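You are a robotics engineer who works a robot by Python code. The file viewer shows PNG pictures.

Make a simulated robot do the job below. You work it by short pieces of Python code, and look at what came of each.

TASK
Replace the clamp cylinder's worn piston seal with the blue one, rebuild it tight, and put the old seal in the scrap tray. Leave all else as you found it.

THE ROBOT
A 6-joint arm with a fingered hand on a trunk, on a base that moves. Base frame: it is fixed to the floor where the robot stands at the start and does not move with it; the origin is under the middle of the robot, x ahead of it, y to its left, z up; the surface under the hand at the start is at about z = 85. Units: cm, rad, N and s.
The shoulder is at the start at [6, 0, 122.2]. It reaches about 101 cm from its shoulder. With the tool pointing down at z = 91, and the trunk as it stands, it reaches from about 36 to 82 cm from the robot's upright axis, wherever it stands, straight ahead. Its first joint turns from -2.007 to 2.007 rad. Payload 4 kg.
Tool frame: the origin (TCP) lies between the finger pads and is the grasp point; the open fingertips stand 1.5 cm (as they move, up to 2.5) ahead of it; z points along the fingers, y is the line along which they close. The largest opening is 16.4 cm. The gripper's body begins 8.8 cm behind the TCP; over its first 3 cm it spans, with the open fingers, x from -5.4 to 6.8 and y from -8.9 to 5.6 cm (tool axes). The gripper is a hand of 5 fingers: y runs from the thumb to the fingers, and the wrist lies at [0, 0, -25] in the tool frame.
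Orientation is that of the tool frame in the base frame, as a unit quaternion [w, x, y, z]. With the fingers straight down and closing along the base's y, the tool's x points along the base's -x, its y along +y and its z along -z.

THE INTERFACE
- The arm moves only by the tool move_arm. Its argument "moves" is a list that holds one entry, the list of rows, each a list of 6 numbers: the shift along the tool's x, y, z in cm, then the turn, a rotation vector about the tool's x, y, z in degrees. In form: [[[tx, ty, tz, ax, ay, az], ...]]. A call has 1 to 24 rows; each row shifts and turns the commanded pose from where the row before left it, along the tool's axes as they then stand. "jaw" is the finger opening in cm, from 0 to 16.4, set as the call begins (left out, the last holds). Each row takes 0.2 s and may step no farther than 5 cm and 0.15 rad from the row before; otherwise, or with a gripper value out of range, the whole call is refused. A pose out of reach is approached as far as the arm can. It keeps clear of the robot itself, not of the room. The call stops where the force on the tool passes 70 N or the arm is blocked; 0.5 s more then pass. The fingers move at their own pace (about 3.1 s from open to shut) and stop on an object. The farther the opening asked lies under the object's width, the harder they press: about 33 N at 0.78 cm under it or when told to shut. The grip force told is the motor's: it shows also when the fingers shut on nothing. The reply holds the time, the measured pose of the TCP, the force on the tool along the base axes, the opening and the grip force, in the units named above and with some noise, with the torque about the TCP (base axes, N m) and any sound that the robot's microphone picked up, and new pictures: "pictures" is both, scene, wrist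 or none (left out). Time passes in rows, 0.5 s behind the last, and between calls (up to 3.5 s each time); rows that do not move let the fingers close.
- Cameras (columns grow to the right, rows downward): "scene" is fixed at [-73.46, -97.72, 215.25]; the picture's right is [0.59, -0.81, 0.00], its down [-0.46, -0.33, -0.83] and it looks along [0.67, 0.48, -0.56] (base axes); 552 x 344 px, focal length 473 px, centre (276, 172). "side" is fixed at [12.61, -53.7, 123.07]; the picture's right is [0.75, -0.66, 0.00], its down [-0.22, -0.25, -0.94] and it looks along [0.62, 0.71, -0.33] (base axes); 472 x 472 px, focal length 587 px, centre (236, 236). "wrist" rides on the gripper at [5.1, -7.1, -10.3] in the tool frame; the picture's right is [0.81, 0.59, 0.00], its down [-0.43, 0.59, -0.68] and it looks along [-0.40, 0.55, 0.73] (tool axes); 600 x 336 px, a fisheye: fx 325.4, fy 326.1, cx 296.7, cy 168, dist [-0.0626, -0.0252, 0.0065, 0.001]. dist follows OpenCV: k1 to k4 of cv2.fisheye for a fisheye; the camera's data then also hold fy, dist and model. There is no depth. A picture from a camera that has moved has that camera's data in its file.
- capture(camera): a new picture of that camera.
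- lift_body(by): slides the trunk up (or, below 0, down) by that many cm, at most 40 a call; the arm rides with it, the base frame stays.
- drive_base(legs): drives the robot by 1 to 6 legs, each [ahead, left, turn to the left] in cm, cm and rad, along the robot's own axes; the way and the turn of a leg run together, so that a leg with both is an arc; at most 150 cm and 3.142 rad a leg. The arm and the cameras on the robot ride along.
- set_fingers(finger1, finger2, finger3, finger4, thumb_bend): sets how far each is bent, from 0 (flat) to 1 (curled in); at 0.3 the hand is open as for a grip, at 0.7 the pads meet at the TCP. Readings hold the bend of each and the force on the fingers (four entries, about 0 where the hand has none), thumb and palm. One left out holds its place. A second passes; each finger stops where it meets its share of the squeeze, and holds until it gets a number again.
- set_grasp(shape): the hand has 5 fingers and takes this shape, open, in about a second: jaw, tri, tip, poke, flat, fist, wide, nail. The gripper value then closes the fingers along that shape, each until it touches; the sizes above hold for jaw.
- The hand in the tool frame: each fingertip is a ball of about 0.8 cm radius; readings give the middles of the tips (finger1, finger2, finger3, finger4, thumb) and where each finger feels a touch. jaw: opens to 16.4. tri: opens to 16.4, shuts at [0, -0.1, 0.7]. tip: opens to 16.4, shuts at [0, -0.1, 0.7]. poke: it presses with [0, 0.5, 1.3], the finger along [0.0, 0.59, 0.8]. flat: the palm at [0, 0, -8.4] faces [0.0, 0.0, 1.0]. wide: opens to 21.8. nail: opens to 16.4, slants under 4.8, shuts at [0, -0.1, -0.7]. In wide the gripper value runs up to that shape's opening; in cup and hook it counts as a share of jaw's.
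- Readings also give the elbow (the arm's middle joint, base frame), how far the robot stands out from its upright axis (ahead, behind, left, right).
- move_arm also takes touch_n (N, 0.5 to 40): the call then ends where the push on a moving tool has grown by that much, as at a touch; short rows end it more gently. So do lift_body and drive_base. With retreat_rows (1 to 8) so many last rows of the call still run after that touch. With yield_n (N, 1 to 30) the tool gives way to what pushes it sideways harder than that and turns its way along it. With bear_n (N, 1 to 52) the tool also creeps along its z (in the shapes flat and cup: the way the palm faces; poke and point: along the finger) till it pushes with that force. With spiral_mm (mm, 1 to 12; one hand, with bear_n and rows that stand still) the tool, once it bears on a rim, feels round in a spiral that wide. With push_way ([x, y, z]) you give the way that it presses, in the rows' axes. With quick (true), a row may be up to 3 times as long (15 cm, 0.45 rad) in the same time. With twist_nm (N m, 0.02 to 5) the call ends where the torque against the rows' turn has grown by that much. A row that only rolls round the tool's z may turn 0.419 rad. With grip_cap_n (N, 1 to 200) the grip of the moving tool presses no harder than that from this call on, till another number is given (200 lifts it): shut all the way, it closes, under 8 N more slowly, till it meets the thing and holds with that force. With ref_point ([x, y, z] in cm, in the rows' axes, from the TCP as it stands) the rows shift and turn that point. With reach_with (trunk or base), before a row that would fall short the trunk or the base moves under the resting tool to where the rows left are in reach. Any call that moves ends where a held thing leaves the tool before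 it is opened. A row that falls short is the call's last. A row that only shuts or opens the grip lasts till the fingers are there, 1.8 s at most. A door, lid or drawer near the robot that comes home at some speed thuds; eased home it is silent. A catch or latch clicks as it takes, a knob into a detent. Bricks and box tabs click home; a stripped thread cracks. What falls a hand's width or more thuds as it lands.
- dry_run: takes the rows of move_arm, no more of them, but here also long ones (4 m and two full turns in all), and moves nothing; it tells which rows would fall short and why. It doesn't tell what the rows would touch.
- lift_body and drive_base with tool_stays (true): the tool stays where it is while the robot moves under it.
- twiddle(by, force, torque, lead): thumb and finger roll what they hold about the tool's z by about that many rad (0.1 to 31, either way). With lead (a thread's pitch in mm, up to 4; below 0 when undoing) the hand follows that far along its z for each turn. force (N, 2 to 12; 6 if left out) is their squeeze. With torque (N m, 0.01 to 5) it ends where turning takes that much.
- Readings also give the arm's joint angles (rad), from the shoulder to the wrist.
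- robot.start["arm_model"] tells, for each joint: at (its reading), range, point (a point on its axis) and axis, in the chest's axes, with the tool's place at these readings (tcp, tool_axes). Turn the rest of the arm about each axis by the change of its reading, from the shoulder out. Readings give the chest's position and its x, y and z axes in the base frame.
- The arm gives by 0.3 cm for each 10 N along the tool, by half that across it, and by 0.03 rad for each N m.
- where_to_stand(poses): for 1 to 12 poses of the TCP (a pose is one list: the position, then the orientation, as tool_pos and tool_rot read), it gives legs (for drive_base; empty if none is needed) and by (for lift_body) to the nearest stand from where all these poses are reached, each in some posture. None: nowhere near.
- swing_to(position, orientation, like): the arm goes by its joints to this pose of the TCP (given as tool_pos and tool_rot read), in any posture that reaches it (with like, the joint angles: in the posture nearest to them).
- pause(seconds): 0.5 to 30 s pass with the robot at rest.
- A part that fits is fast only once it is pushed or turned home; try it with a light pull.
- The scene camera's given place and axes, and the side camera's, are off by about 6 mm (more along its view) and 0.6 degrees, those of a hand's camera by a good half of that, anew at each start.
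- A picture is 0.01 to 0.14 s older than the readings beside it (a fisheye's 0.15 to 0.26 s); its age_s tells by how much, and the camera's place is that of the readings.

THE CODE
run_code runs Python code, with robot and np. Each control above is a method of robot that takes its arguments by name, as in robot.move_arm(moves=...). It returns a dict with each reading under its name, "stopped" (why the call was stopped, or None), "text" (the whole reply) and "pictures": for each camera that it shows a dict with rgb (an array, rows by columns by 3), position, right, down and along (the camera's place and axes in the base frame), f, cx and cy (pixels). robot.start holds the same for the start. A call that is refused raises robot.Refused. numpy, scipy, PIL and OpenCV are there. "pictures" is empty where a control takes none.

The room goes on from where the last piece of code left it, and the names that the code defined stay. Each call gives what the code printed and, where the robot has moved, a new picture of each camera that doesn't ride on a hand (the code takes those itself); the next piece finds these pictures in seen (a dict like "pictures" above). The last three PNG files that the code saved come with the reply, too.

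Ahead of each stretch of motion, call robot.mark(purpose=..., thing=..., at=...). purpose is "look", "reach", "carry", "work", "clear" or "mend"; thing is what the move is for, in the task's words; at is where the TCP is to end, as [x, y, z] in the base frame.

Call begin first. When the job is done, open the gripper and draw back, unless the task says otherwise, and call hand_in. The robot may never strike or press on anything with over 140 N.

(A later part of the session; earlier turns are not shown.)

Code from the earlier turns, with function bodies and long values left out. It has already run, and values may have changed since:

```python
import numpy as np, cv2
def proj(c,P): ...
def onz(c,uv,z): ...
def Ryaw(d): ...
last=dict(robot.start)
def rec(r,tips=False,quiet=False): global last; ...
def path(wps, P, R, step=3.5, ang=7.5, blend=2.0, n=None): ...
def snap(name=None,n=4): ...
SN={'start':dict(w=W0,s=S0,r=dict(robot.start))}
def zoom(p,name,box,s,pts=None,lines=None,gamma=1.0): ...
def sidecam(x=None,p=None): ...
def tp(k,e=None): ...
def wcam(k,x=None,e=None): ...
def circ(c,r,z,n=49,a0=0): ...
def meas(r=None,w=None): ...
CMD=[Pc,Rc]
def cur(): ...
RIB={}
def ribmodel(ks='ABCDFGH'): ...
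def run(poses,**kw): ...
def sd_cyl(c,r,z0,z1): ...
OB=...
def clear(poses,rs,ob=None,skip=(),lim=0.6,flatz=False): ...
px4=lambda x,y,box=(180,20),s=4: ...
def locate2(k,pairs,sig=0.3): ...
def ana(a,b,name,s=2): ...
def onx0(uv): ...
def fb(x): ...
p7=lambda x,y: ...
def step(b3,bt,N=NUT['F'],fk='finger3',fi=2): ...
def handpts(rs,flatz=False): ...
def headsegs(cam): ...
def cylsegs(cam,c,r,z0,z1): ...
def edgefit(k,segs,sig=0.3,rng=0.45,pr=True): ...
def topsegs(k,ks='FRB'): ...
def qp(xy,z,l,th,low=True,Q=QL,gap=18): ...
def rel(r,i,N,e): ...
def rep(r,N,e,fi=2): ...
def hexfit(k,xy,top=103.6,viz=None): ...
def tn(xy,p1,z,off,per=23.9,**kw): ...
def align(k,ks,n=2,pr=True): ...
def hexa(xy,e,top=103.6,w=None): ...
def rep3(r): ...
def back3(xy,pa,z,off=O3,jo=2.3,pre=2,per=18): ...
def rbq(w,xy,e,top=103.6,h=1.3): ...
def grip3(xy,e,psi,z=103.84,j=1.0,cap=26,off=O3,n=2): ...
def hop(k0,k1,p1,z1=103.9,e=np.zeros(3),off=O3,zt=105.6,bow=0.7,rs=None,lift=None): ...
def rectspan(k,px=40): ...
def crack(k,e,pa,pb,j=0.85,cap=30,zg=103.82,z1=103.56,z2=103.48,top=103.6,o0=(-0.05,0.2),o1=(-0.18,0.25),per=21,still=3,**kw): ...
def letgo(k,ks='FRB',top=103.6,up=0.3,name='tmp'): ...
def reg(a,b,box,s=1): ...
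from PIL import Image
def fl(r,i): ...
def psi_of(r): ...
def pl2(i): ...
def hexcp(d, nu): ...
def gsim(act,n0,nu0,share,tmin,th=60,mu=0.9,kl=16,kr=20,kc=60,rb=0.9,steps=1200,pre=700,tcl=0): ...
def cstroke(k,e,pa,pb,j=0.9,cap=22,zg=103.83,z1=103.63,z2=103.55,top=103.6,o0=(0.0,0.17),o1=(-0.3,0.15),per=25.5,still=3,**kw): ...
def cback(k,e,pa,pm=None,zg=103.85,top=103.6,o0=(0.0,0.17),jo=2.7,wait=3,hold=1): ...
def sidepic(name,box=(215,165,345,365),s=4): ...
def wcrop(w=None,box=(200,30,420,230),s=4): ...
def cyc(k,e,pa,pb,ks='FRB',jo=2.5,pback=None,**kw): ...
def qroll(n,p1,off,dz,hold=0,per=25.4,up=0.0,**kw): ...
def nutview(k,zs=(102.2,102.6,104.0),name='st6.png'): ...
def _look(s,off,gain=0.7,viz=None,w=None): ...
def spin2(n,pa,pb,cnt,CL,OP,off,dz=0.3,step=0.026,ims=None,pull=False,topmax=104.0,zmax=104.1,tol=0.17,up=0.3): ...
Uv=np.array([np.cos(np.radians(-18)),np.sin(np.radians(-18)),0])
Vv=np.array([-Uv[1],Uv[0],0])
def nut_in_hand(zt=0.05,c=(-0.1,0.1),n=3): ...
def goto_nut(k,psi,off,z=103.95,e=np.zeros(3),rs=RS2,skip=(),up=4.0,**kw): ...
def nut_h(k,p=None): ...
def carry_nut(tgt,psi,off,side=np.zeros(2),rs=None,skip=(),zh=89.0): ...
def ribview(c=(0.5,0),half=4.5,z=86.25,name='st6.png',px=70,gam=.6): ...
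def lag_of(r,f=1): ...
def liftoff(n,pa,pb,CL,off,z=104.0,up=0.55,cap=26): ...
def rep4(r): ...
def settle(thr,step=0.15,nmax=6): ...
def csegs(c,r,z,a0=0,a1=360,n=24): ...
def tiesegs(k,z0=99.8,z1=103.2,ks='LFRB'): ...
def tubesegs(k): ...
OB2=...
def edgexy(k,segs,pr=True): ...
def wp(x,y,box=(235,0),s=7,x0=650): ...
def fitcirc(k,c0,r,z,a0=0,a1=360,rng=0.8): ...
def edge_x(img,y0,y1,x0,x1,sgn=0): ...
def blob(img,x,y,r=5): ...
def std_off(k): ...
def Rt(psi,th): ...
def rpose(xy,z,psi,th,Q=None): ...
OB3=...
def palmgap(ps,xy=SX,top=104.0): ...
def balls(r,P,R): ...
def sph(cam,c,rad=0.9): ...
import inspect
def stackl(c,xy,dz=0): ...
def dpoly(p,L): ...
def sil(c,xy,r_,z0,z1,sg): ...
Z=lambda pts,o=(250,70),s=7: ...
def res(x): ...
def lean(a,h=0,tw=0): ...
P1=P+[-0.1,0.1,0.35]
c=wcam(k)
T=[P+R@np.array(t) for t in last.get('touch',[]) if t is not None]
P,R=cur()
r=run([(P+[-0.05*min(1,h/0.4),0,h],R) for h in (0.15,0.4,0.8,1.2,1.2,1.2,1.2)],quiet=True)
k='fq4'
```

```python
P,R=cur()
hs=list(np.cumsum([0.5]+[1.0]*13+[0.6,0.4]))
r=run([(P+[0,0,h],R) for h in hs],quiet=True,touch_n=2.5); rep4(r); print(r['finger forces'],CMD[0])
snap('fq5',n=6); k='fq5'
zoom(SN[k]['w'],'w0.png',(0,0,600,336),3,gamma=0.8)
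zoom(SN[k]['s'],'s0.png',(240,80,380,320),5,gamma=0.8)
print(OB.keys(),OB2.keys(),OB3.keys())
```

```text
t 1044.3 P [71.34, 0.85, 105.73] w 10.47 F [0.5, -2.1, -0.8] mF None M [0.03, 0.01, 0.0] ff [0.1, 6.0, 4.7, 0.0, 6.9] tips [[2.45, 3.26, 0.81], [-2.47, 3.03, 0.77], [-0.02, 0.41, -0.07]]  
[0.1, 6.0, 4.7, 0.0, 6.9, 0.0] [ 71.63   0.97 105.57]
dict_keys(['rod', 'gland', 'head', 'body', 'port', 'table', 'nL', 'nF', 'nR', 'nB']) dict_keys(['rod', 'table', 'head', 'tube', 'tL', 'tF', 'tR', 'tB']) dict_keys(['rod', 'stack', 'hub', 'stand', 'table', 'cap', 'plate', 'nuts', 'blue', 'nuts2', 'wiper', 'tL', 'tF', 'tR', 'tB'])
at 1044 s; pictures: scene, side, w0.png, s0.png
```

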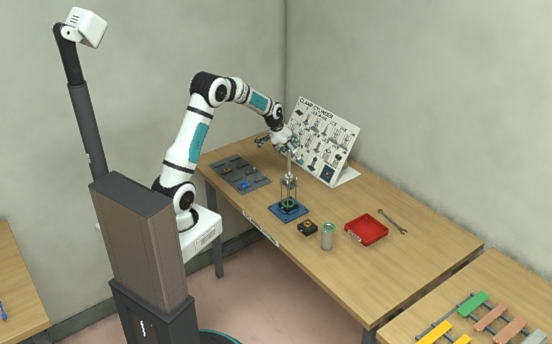

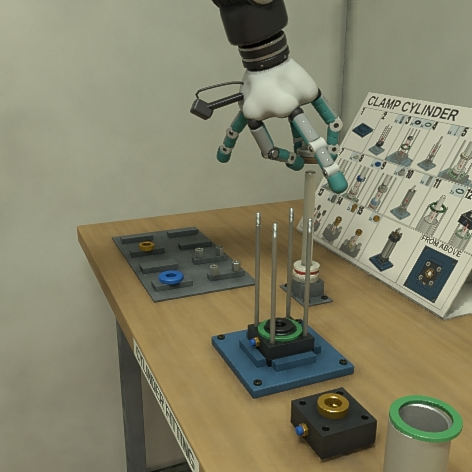

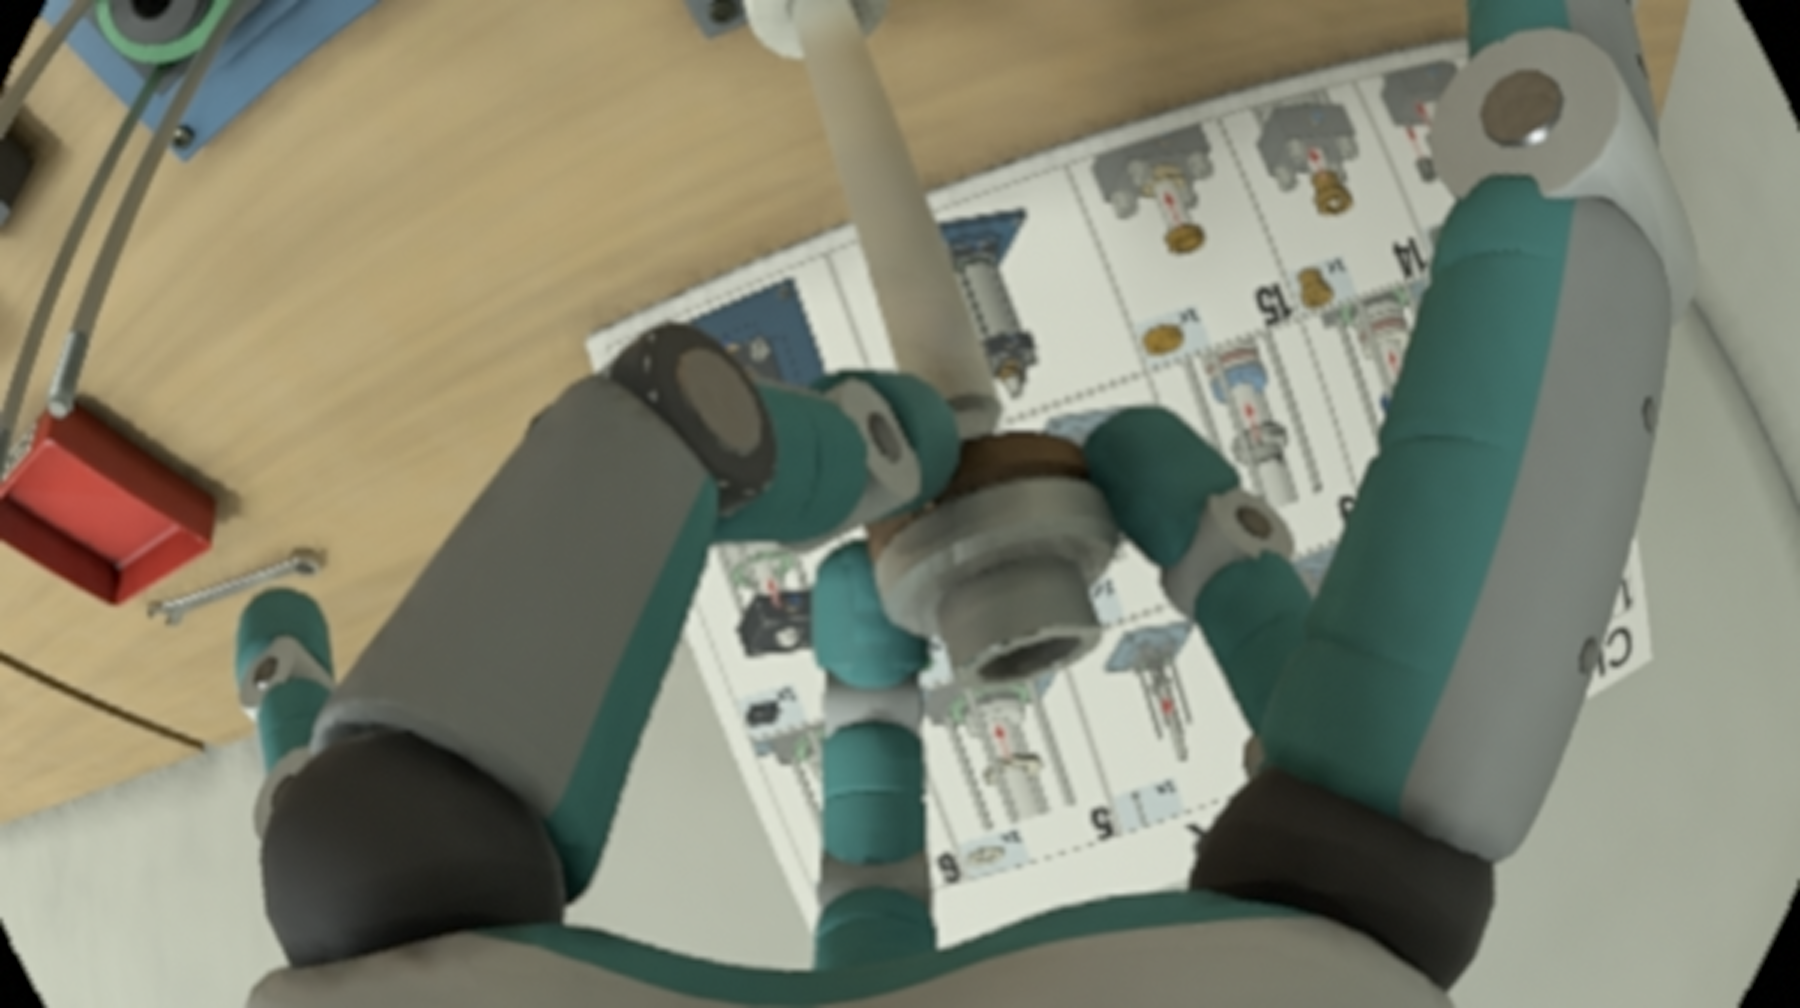

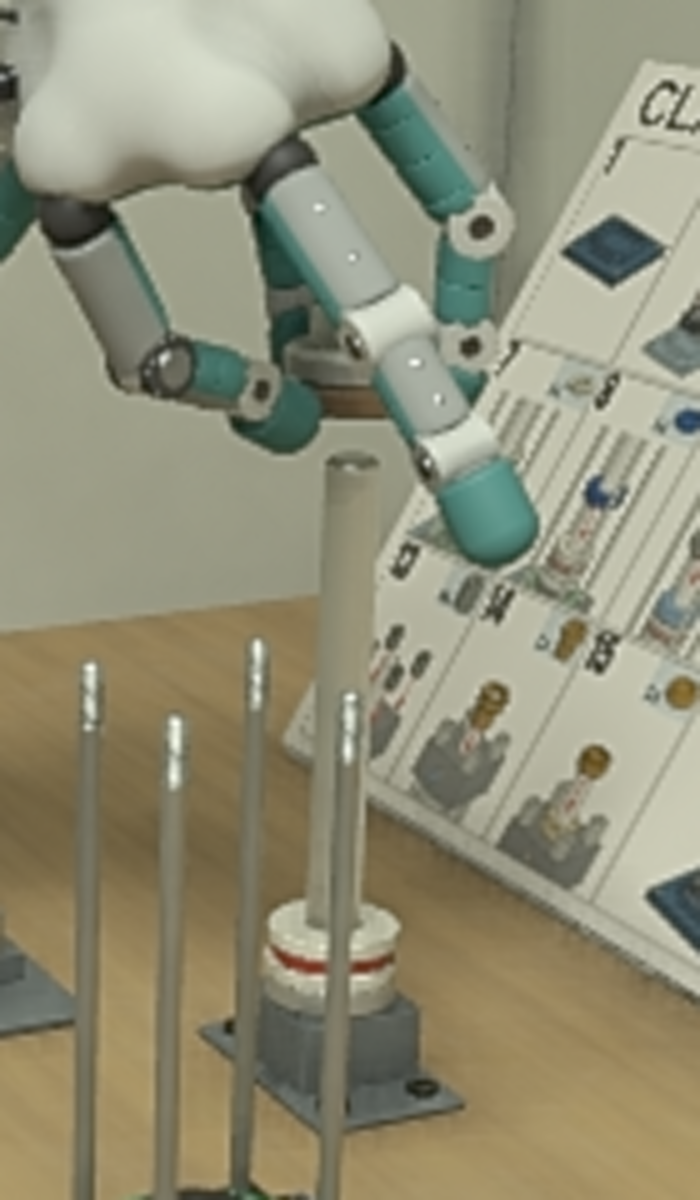

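```python
Qs=np.array([0,2.72,1.0]); print(RIB['A'],RIB['B'])
SB=np.array(RIB['B'][:2])-1.6*np.array(Uv[:2]); print(SB)
P,R=cur()
Pa,Ra=rpose(SB,88.0,-108,18,Qs); Pm=Pa+[1.0,-3,7.5]
ps=path([(P+[-3,4.5,0.3],Rt(-96,22)),(Pm,Rt(-107,19)),(Pa,Ra)],P,R,step=2.0,ang=4,blend=3)
print(len(ps)); clear(ps[2:],[11.7,4.0,4.0,11.7,-0.4],ob=OB3,lim=1.5)
clear([rpose(SB,86.5,-108,18,Qs)],[11.7,4.0,4.0,11.7,-0.4],ob=OB3,lim=1.5)
robot.mark(purpose='carry',thing='worn piston seal with the follower on it',at=[float(x) for x in rpose(SB,86.5,-108,18,Qs)[0]])
r=run(ps,quiet=True); rep4(r); print(CMD[0],meas()[0])
snap('fq6',n=6); k='fq6'; c=wcam(k); P,R=tp(k)
C=P+R@Qs; print(C)
segs=ribmodel('AB'); 
L=[proj(c,np.array(sg)) for m in segs for sg in m] if isinstance(segs[0],list) else [proj(c,m) for m in segs]
zoom(SN[k]['w'],'w0.png',(150,0,480,280),5,lines=L+[proj(c,circ(C,1.9,86.35))],gamma=0.7)
cs=sidecam(p=SN[k]['s'])
zoom(SN[k]['s'],'s0.png',(90,160,270,310),7,gamma=0.8)
```

```text
[60.13 15.74 86.4 ] [62.36 22.83 86.4 ]
[60.84 23.32]
19
{'rod': (1.46, '3.3', 0)}
{'table': (0.07, 'T.3', 0)}
t 1048.8 P [57.92, 24.01, 88.14] w 10.47 F [0.6, 0.8, 0.5] mF None M [-0.01, 0.02, -0.01] ff [0.1, 6.0, 4.7, 0.0, 6.7] tips [[2.45, 3.26, 0.81], [-2.47, 3.03, 0.77], [-0.02, 0.41, -0.07]]  
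[58.08 24.22 88.11] [57.96 24.11 88.13]
[60.72 23.21 88.02]
at 1049 s; pictures: scene, side, w0.png, s0.png
```

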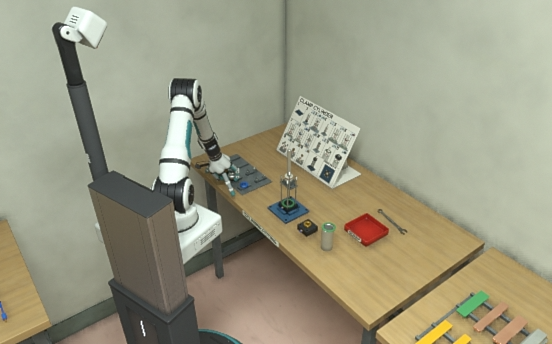

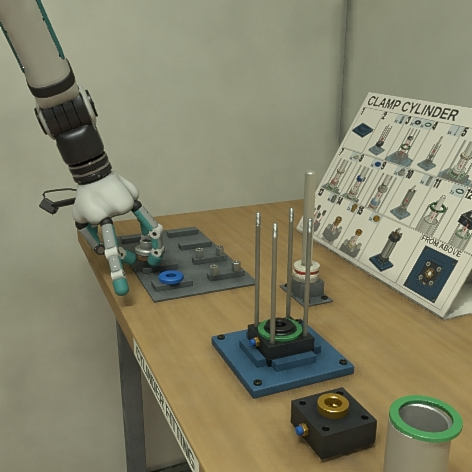

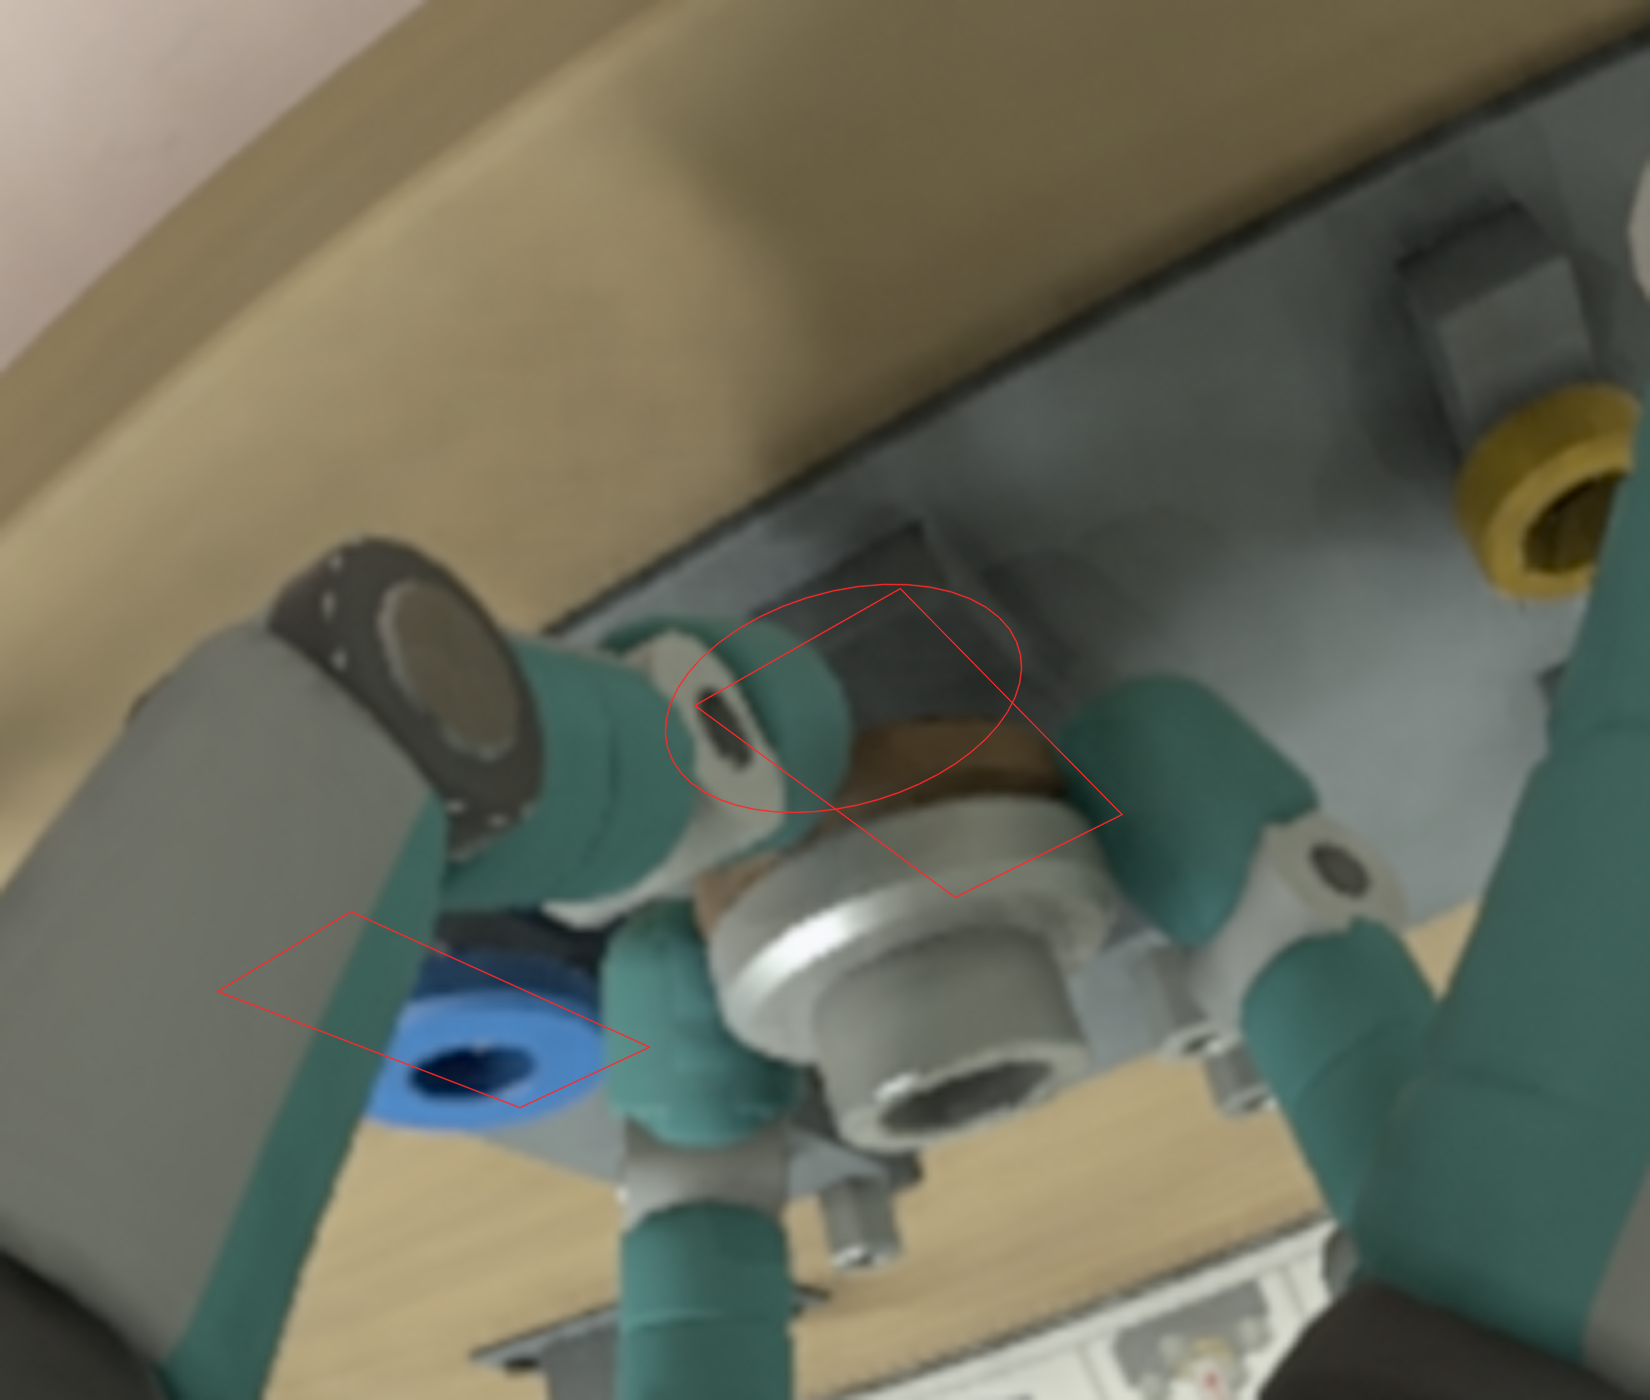

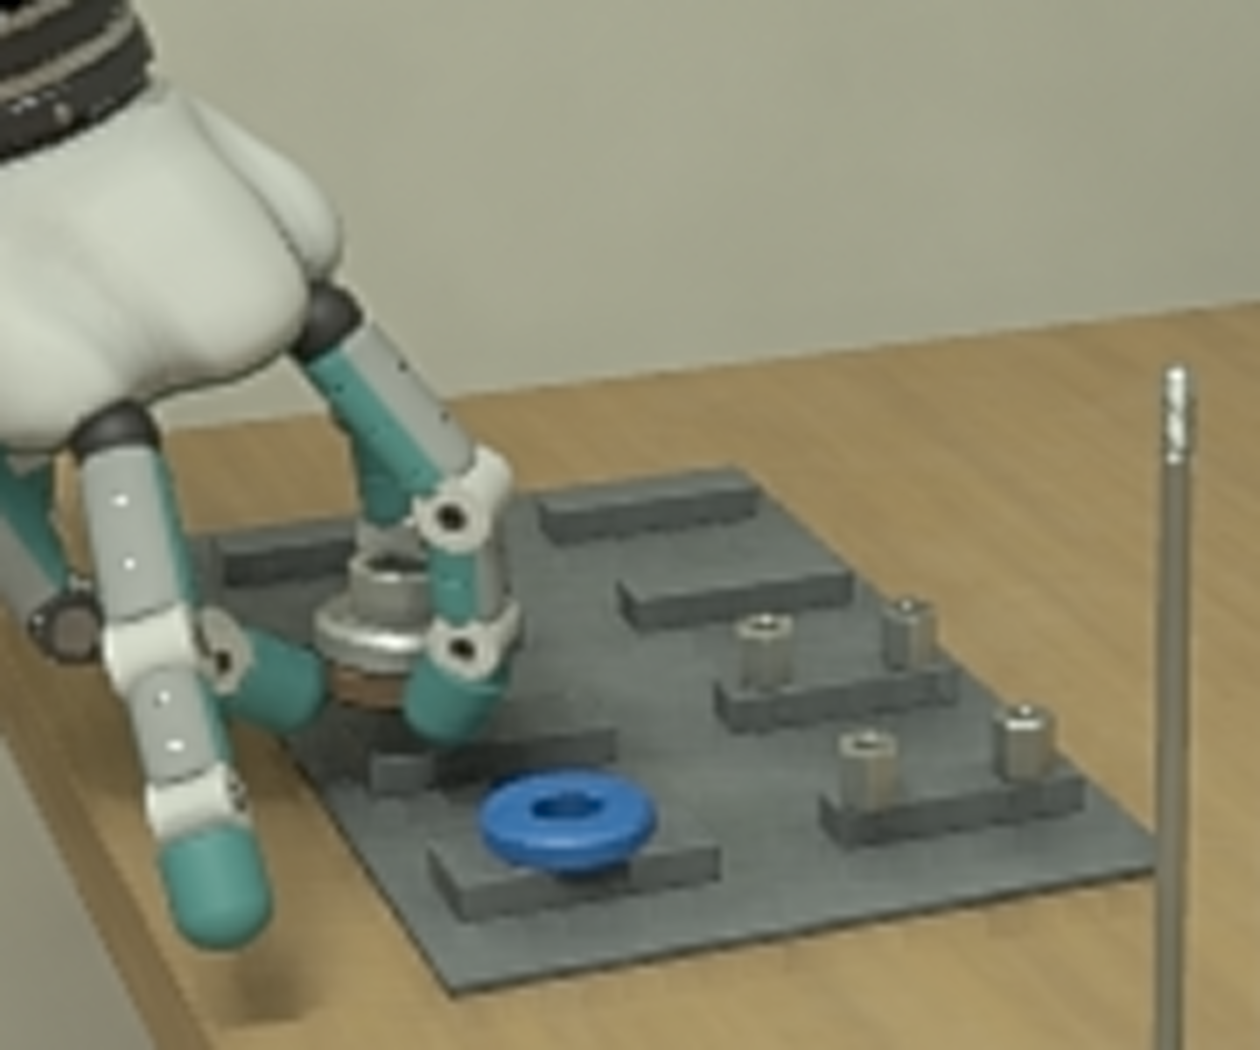

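```python
k='fq6'; c=wcam(k)
a=SN[k]['w']['f32'][80:170,290:390]; a=cv2.resize(a,None,fx=10,fy=10,interpolation=cv2.INTER_CUBIC); Image.fromarray(np.clip((a-20)*4,0,255).astype(np.uint8)).save('w0.png')
def uvB(p): d=np.array(p[:2])-np.array(RIB['B'][:2]); return np.round([d@np.array(Uv[:2]),d@np.array(Vv[:2])],2)
for q in [(945,578),(830,645),(1040,690)]:
    print(uvB(onz(c,np.array(q)/5+[150,0],86.35)))
print('base corner',uvB(onz(c,np.array((922,520))/5+[150,0],85.4)))
P,R=tp(k); print('ring',uvB(P+R@Qs))
```

```text
[-2.73  1.62]
[-2.7   0.27]
[-0.32  1.54]
base corner [-2.56  1.56]
ring [-1.68 -0.14]
at 1049 s; pictures: w0.png
```

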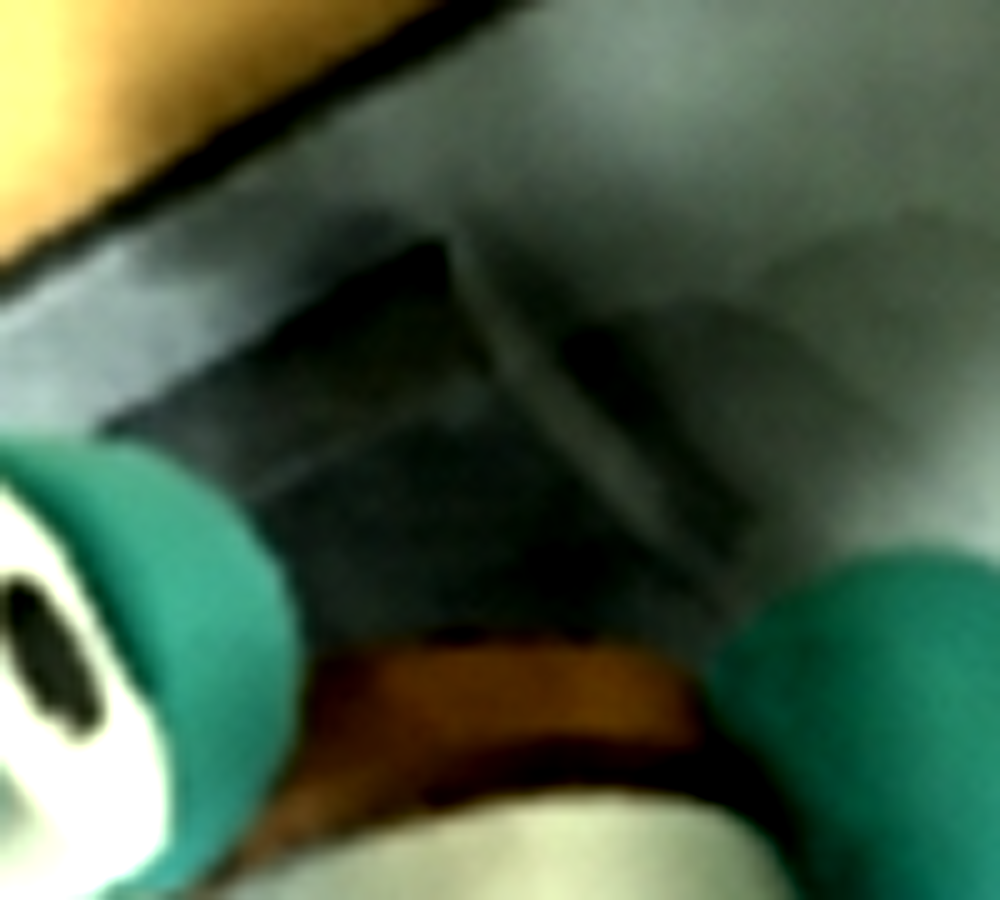

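```python
P,R=cur(); d=0.38*np.r_[Uv[:2],0]+0.43*np.r_[Vv[:2],0]
r=run([(P+d*0.5+[0,0,-0.3],R),(P+d+[0,0,-0.75],R),(P+d+[0,0,-1.1],R),(P+d+[0,0,-1.3],R)],quiet=True); rep4(r)
for i in range(5):
    if r['force'][2]>1.8: break
    P,R=cur(); r=run([(P+[0,0,-0.14],R)],quiet=True); rep4(r)
snap('fq7',n=4); k='fq7'
zoom(SN[k]['w'],'w0.png',(250,50,420,250),5,gamma=0.6)
zoom(SN[k]['s'],'s0.png',(100,220,220,310),9,gamma=0.7)
```

```text
t 1049.8 P [58.35, 24.33, 86.75] w 10.47 F [1.0, -0.3, 0.4] mF None M [0.0, 0.04, -0.01] ff [0.1, 6.1, 4.7, 0.0, 6.5] tips [[2.45, 3.26, 0.81], [-2.47, 3.03, 0.77], [-0.02, 0.41, -0.07]]  
t 1050.3 P [58.4, 24.24, 86.63] w 10.47 F [0.4, -1.1, 0.1] mF None M [0.01, -0.04, -0.01] ff [0.0, 5.8, 4.7, 0.1, 6.7] tips [[2.45, 3.26, 0.81], [-2.47, 3.03, 0.77], [-0.02, 0.41, -0.07]]  
t 1050.7 P [58.42, 24.43, 86.62] w 10.46 F [-1.2, -0.4, 1.7] mF None M [-0.01, -0.1, -0.05] ff [0.0, 5.7, 5.1, 0.0, 6.4] tips [[2.45, 3.26, 0.81], [-2.47, 3.03, 0.77], [-0.02, 0.41, -0.07]]  
t 1051.1 P [58.4, 24.43, 86.57] w 10.46 F [0.5, -0.1, 4.0] mF None M [-0.05, -0.15, -0.05] ff [0.0, 6.0, 5.2, 0.1, 5.9] tips [[2.45, 3.31, 0.89], [-2.47, 3.03, 0.77], [-0.02, 0.41, -0.07]]
at 1051 s; pictures: scene, side, w0.png, s0.png
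```

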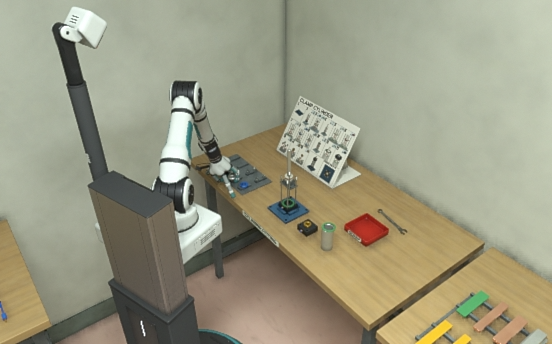

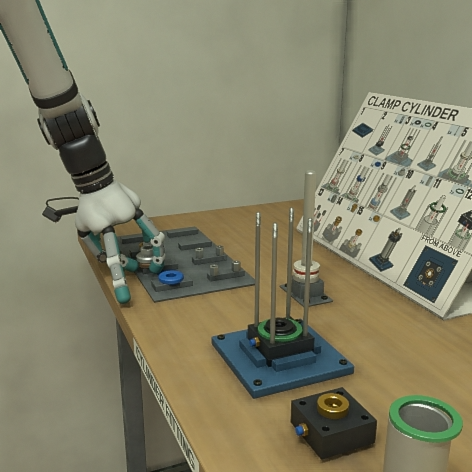

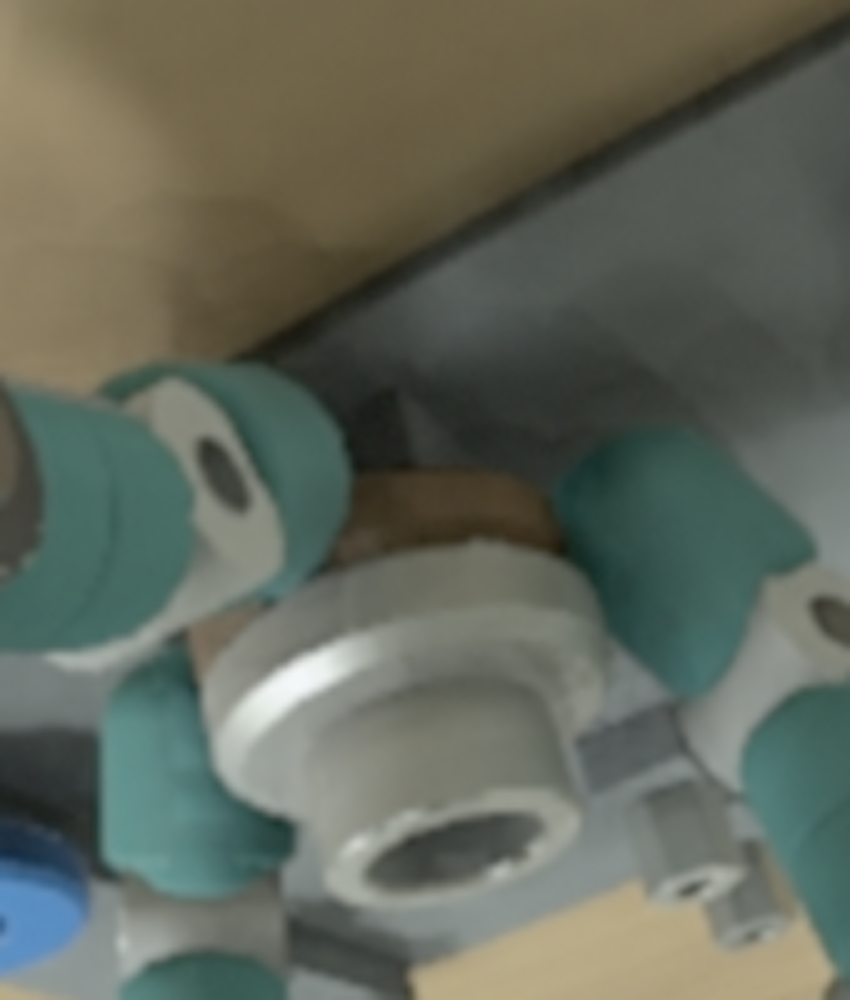

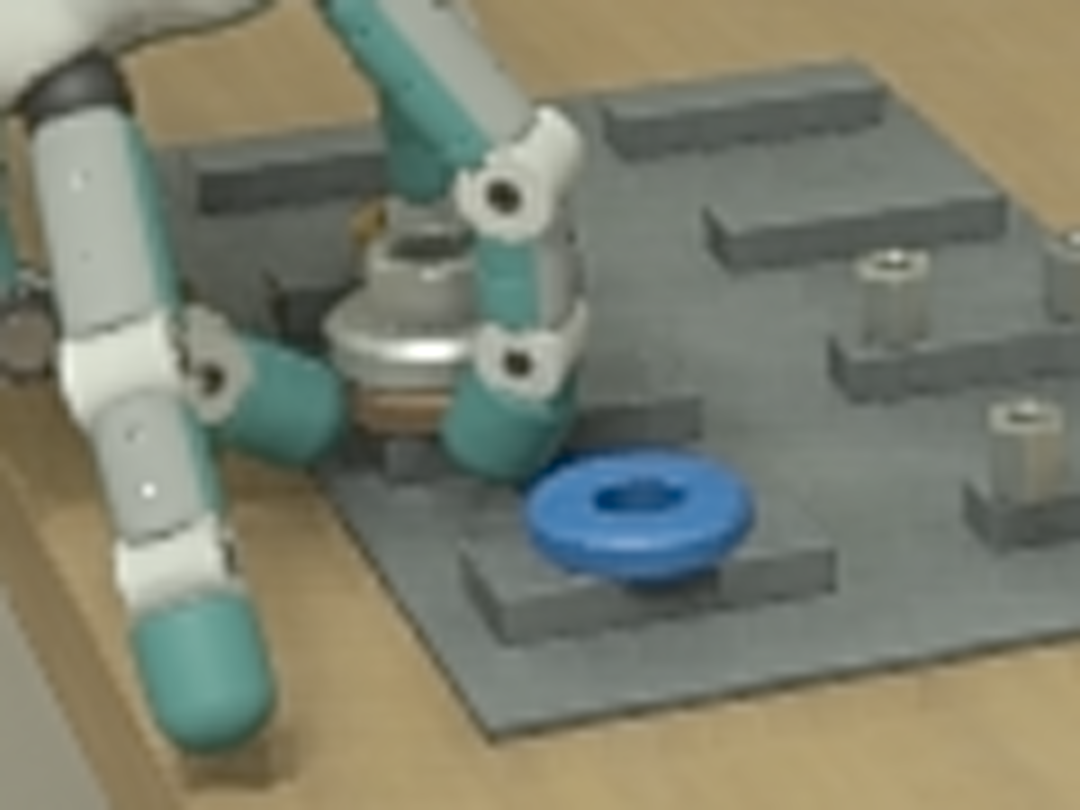

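```python
P,R=cur(); SB2=(P+R@Qs)[:2]; print(SB2)
robot.mark(purpose='clear',thing='worn piston seal',at=[float(x) for x in P+[0,0,5]])
r=rec(robot.set_fingers(finger2=.485,finger3=.485,thumb_bend=.75),quiet=True); rep4(r)
U3=np.r_[Uv[:2],0]; V3=np.r_[Vv[:2],0]
r=run([(P-0.25*U3+[0,0,0.3],R),(P-0.4*U3+[0,0,1.3],R),(P-0.4*U3+[0,0,2.8],R),(P-0.3*U3+[0,0,4.6],R)],quiet=True); rep4(r)
BS=np.array([59.96,15.77])
P,R=cur(); R1=Ryaw(-18); P1=np.r_[BS,90.3]
ps=path([(P+[0.7,-3,2.0],Rt(-75,10)),(P1+[0,0,2.2],Rt(-28,1)),(P1,R1)],P,R,step=2.0,ang=7.5)
OB4=dict(OB3); OB4['pair']=lambda W:sd_cyl(W,SB2,2.0,86.3,89.5)
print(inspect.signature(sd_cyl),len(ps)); clear(ps,[11.7,4.2,4.2,11.7,4.2],ob=OB4,lim=1.5)
robot.mark(purpose='reach',thing='blue piston seal',at=[59.96,15.77,87.6])
r=run(ps,quiet=True,jaw=6.5); rep4(r); print(r['shape'],CMD[0],meas()[0])
snap('bl0',n=6); k='bl0'; c=wcam(k)
zoom(SN[k]['w'],'w0.png',(130,0,480,300),5,lines=[proj(c,circ(BS,2.0,87.0)),proj(c,circ(BS,0.85,87.4))],gamma=0.7)
zoom(SN[k]['s'],'s0.png',(100,200,240,310),8,gamma=0.7)
```

```text
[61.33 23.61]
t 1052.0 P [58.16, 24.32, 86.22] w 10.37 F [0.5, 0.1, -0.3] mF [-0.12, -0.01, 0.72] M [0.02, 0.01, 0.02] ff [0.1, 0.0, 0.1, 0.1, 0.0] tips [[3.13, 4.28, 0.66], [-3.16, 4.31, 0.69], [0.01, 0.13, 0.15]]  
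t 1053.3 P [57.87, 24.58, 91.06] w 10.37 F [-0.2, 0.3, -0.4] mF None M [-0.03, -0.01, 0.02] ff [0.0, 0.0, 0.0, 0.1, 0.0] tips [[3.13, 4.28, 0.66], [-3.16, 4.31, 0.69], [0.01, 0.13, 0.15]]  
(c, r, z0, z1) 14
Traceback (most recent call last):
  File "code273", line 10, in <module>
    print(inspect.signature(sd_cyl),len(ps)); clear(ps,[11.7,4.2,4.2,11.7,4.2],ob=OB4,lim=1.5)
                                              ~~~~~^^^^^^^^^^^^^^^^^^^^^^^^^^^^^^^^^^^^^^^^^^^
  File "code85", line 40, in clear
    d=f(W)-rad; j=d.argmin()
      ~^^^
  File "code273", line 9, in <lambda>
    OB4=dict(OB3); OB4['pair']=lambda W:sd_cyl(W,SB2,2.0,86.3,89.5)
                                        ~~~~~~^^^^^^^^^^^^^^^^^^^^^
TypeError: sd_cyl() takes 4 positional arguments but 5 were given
at 1053 s; pictures: scene, side
```

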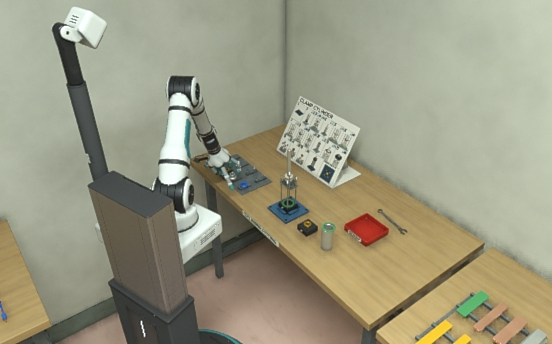

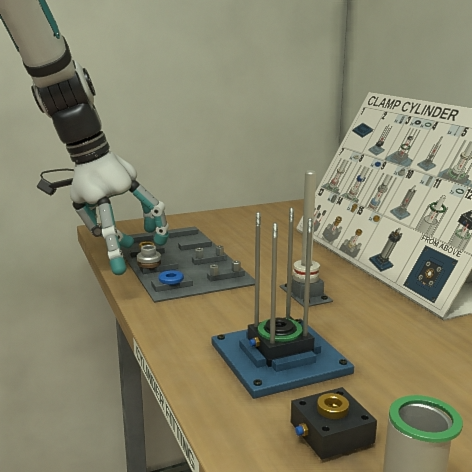

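```python
OB4['pair']=sd_cyl(SB2,2.0,86.3,89.5)
m=clear(ps,[11.7,4.2,4.2,11.7,4.2],ob=OB4,lim=1.5); assert m>0.5
robot.mark(purpose='reach',thing='blue piston seal',at=[59.96,15.77,87.6])
r=run(ps,quiet=True,jaw=6.5); rep4(r); print(r['shape'],CMD[0],meas()[0],r['fingertips'])
snap('bl0',n=6); k='bl0'; c=wcam(k)
zoom(SN[k]['w'],'w0.png',(130,0,480,300),5,lines=[proj(c,circ(BS,2.0,87.0)),proj(c,circ(BS,0.85,87.4))],gamma=0.7)
zoom(SN[k]['s'],'s0.png',(100,200,240,310),8,gamma=0.7)
```

```text
{'pair': (0.94, '2.3', 0)}
t 1056.5 P [59.89, 15.5, 90.22] w 6.41 F [1.2, 0.1, 0.9] mF None M [-0.02, 0.03, 0.01] ff [0.1, 0.1, 0.0, 0.0, 0.1] tips [[2.49, 3.28, 0.68], [-2.41, 3.17, 0.68], [0.01, -4.12, 0.66]]  
tip [59.96 15.77 90.3 ] [59.75 15.57 90.2 ] [[11.14, -3.59, -1.01], [2.49, 3.28, 0.68], [-2.41, 3.17, 0.68], [-11.17, -3.62, -0.97], [0.01, -4.12, 0.66]]
at 1057 s; pictures: scene, side, w0.png, s0.png
```

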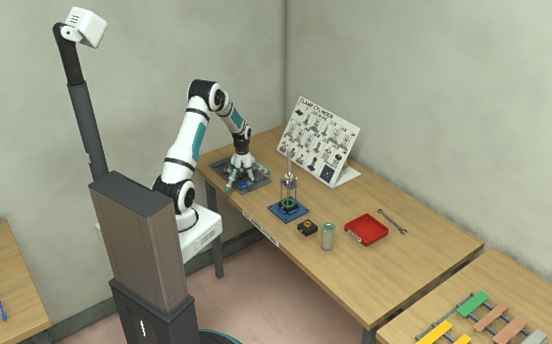

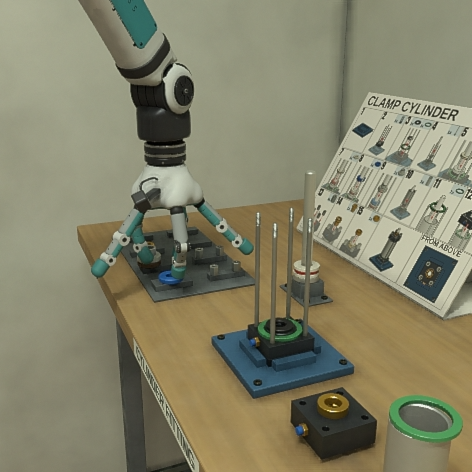

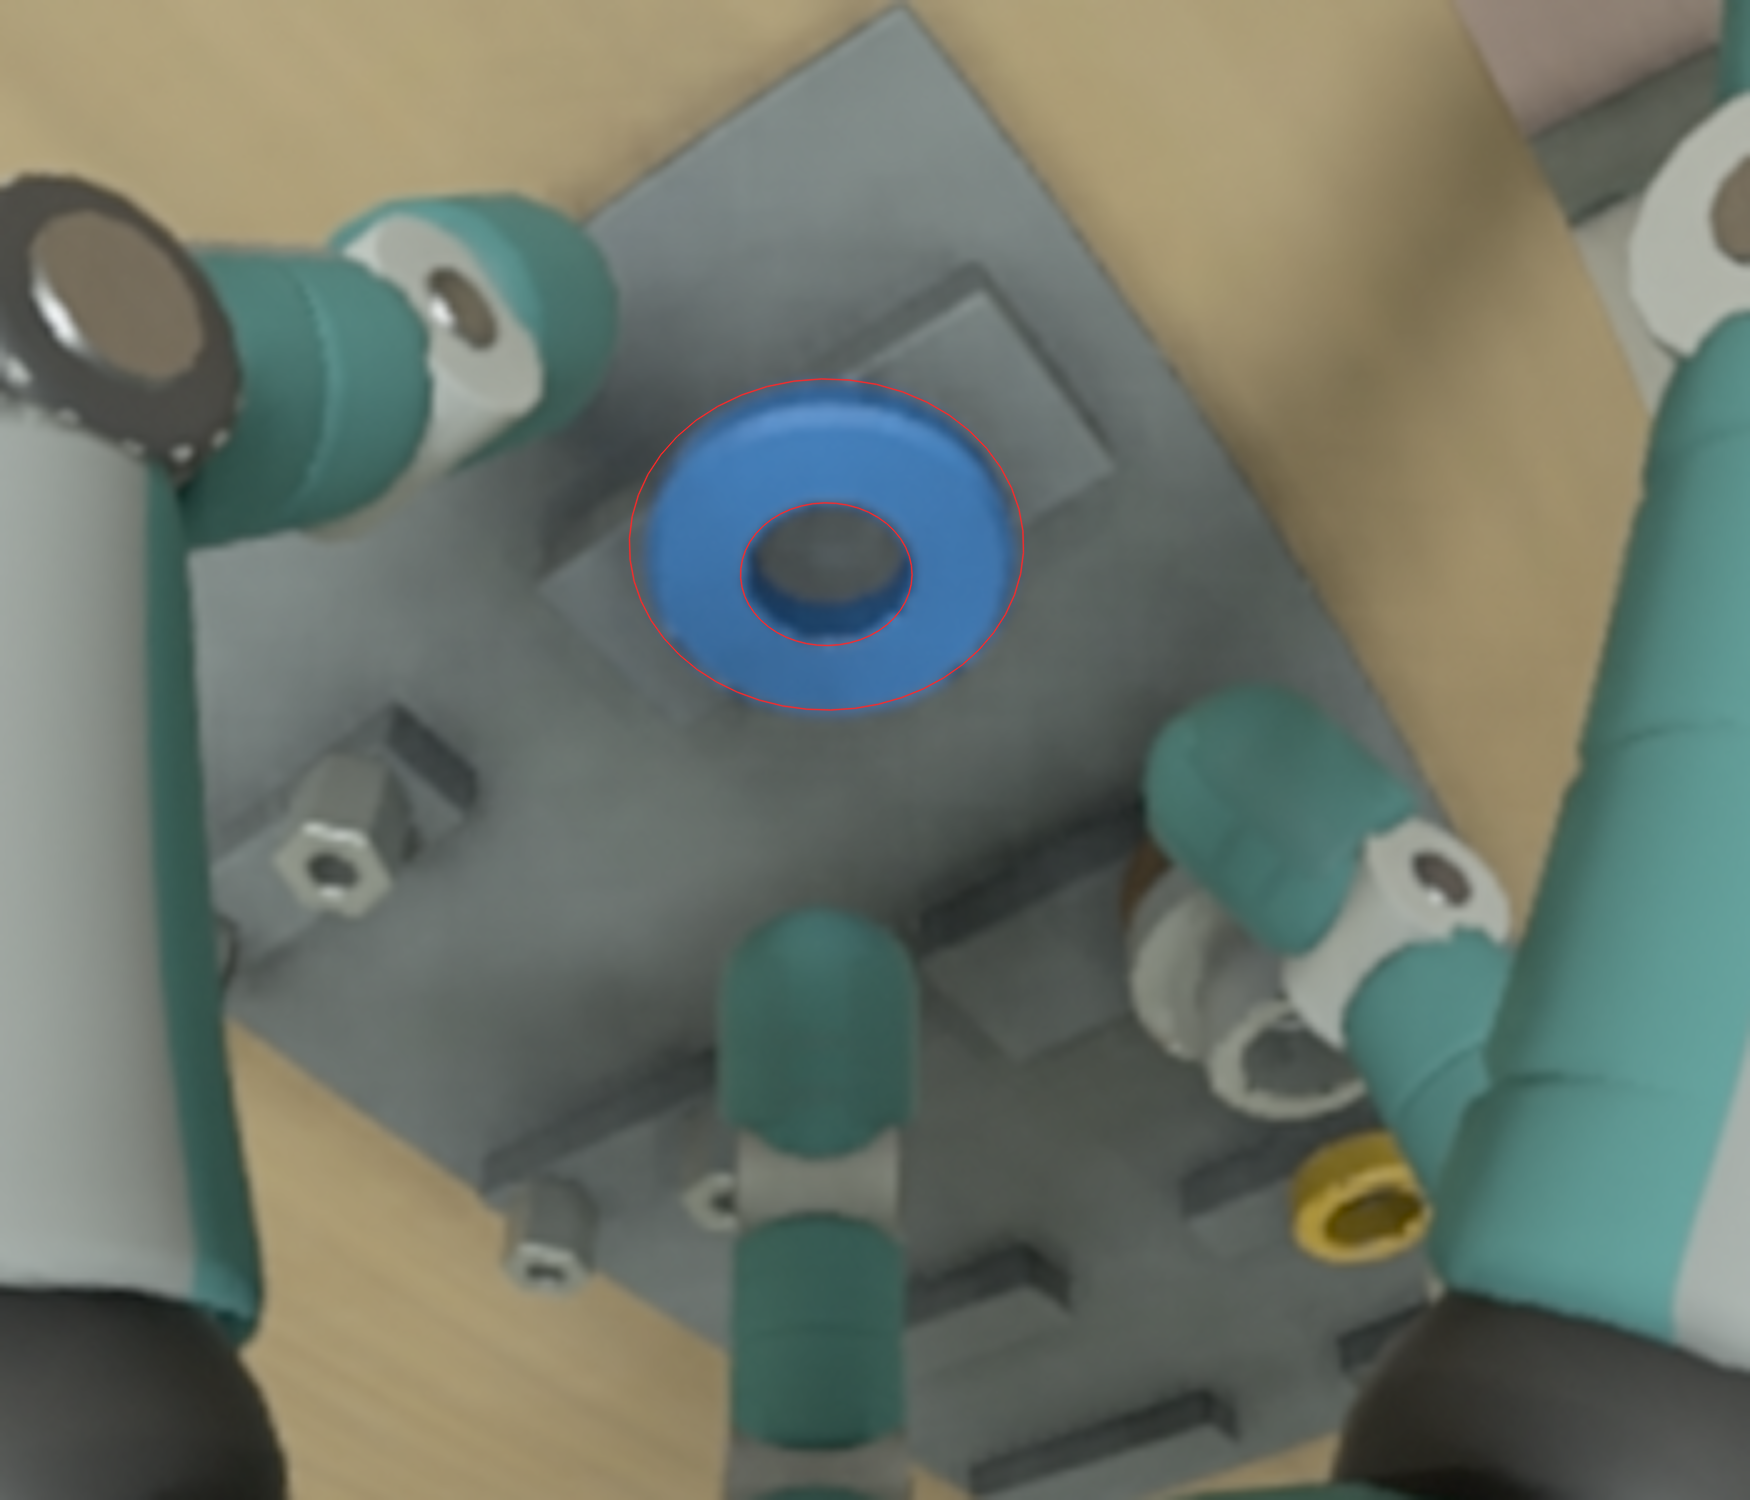

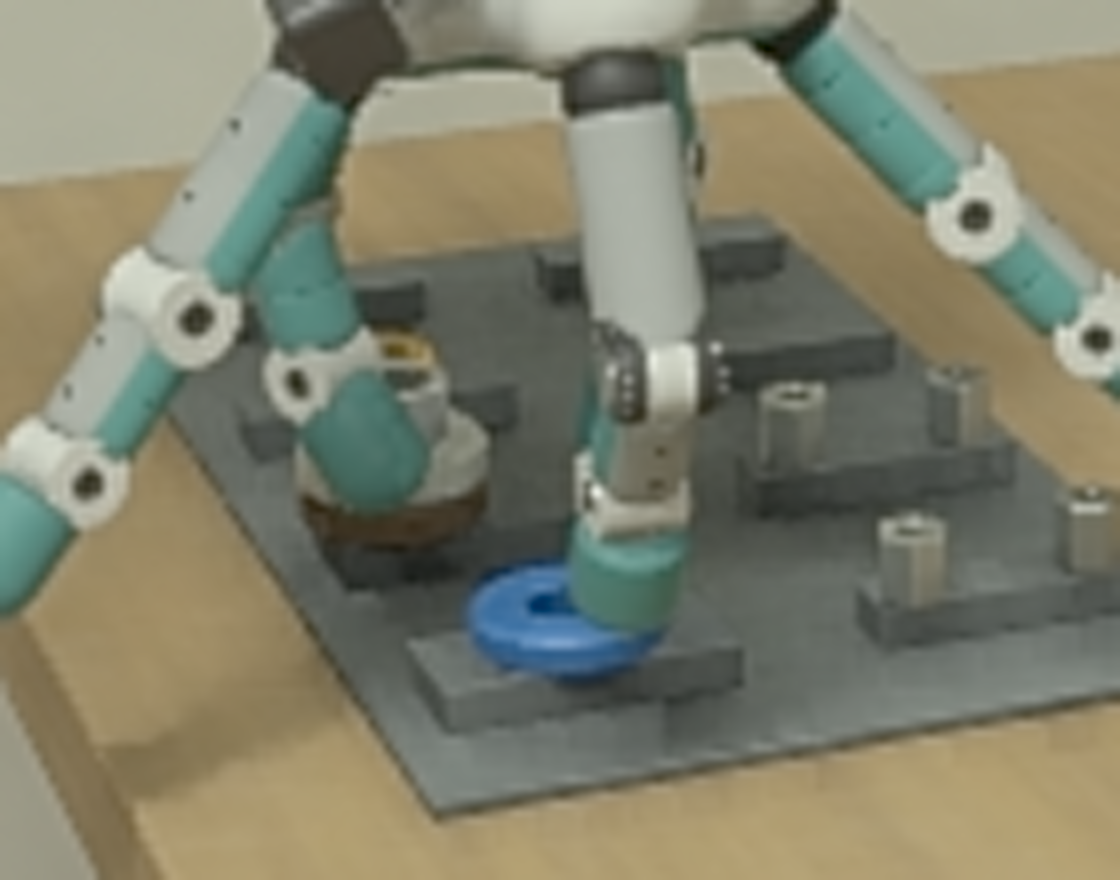

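```python
k='bl0'; Pk,Rk=tp(k)
b=fitcirc(k,BS,0.82,87.2); print('hole',b)
P,R=cur(); e=P-Pk; print(e)
Pg=np.r_[b[:2]*0.5+BS*0.5,87.42]-R@np.array([0,-0.1,0])+e*[1,1,0.5]
r=run(path([(Pg+[0,0,1.2],R),(Pg,R)],P,R,step=1.2),quiet=True,jaw=5.6); rep4(r); print(meas()[0])
r=run([(Pg,R)]*5,quiet=True,jaw=3.1,grip_cap_n=10); rep4(r); print(r.get('touch'))
snap('bl1',n=4); BLG=meas()[0]
zoom(SN['bl1']['w'],'w0.png',(200,60,420,260),5,gamma=0.7)
zoom(SN['bl1']['s'],'s0.png',(120,220,220,310),9,gamma=0.7)
```

```text
hole [60.01 15.85]
[0.21 0.2  0.1 ]
t 1057.8 P [60.09, 15.91, 87.39] w 5.59 F [-0.3, -0.5, 0.7] mF None M [0.01, -0.02, 0.0] ff [0.0, 0.1, 0.1, 0.0, 0.0] tips [[2.14, 2.88, 0.73], [-2.17, 2.86, 0.66], [0.04, -3.63, 0.6]]  
[59.96 16.04 87.45]
t 1059.5 P [60.1, 15.95, 87.34] w 3.52 F [-1.1, 0.4, 0.3] mF [0.09, 0.16, -0.21] M [-0.01, 0.0, 0.03] ff [0.0, 4.1, 5.0, 0.1, 7.4] tips [[1.46, 1.87, 0.56], [-1.53, 2.15, 0.53], [0.09, -2.39, 0.54]]  
[None, [1.02, 1.53, 0.57], [-1.12, 1.57, 0.66], None, [-0.07, -1.87, 0.59]]
at 1060 s; pictures: scene, side, w0.png, s0.png
```

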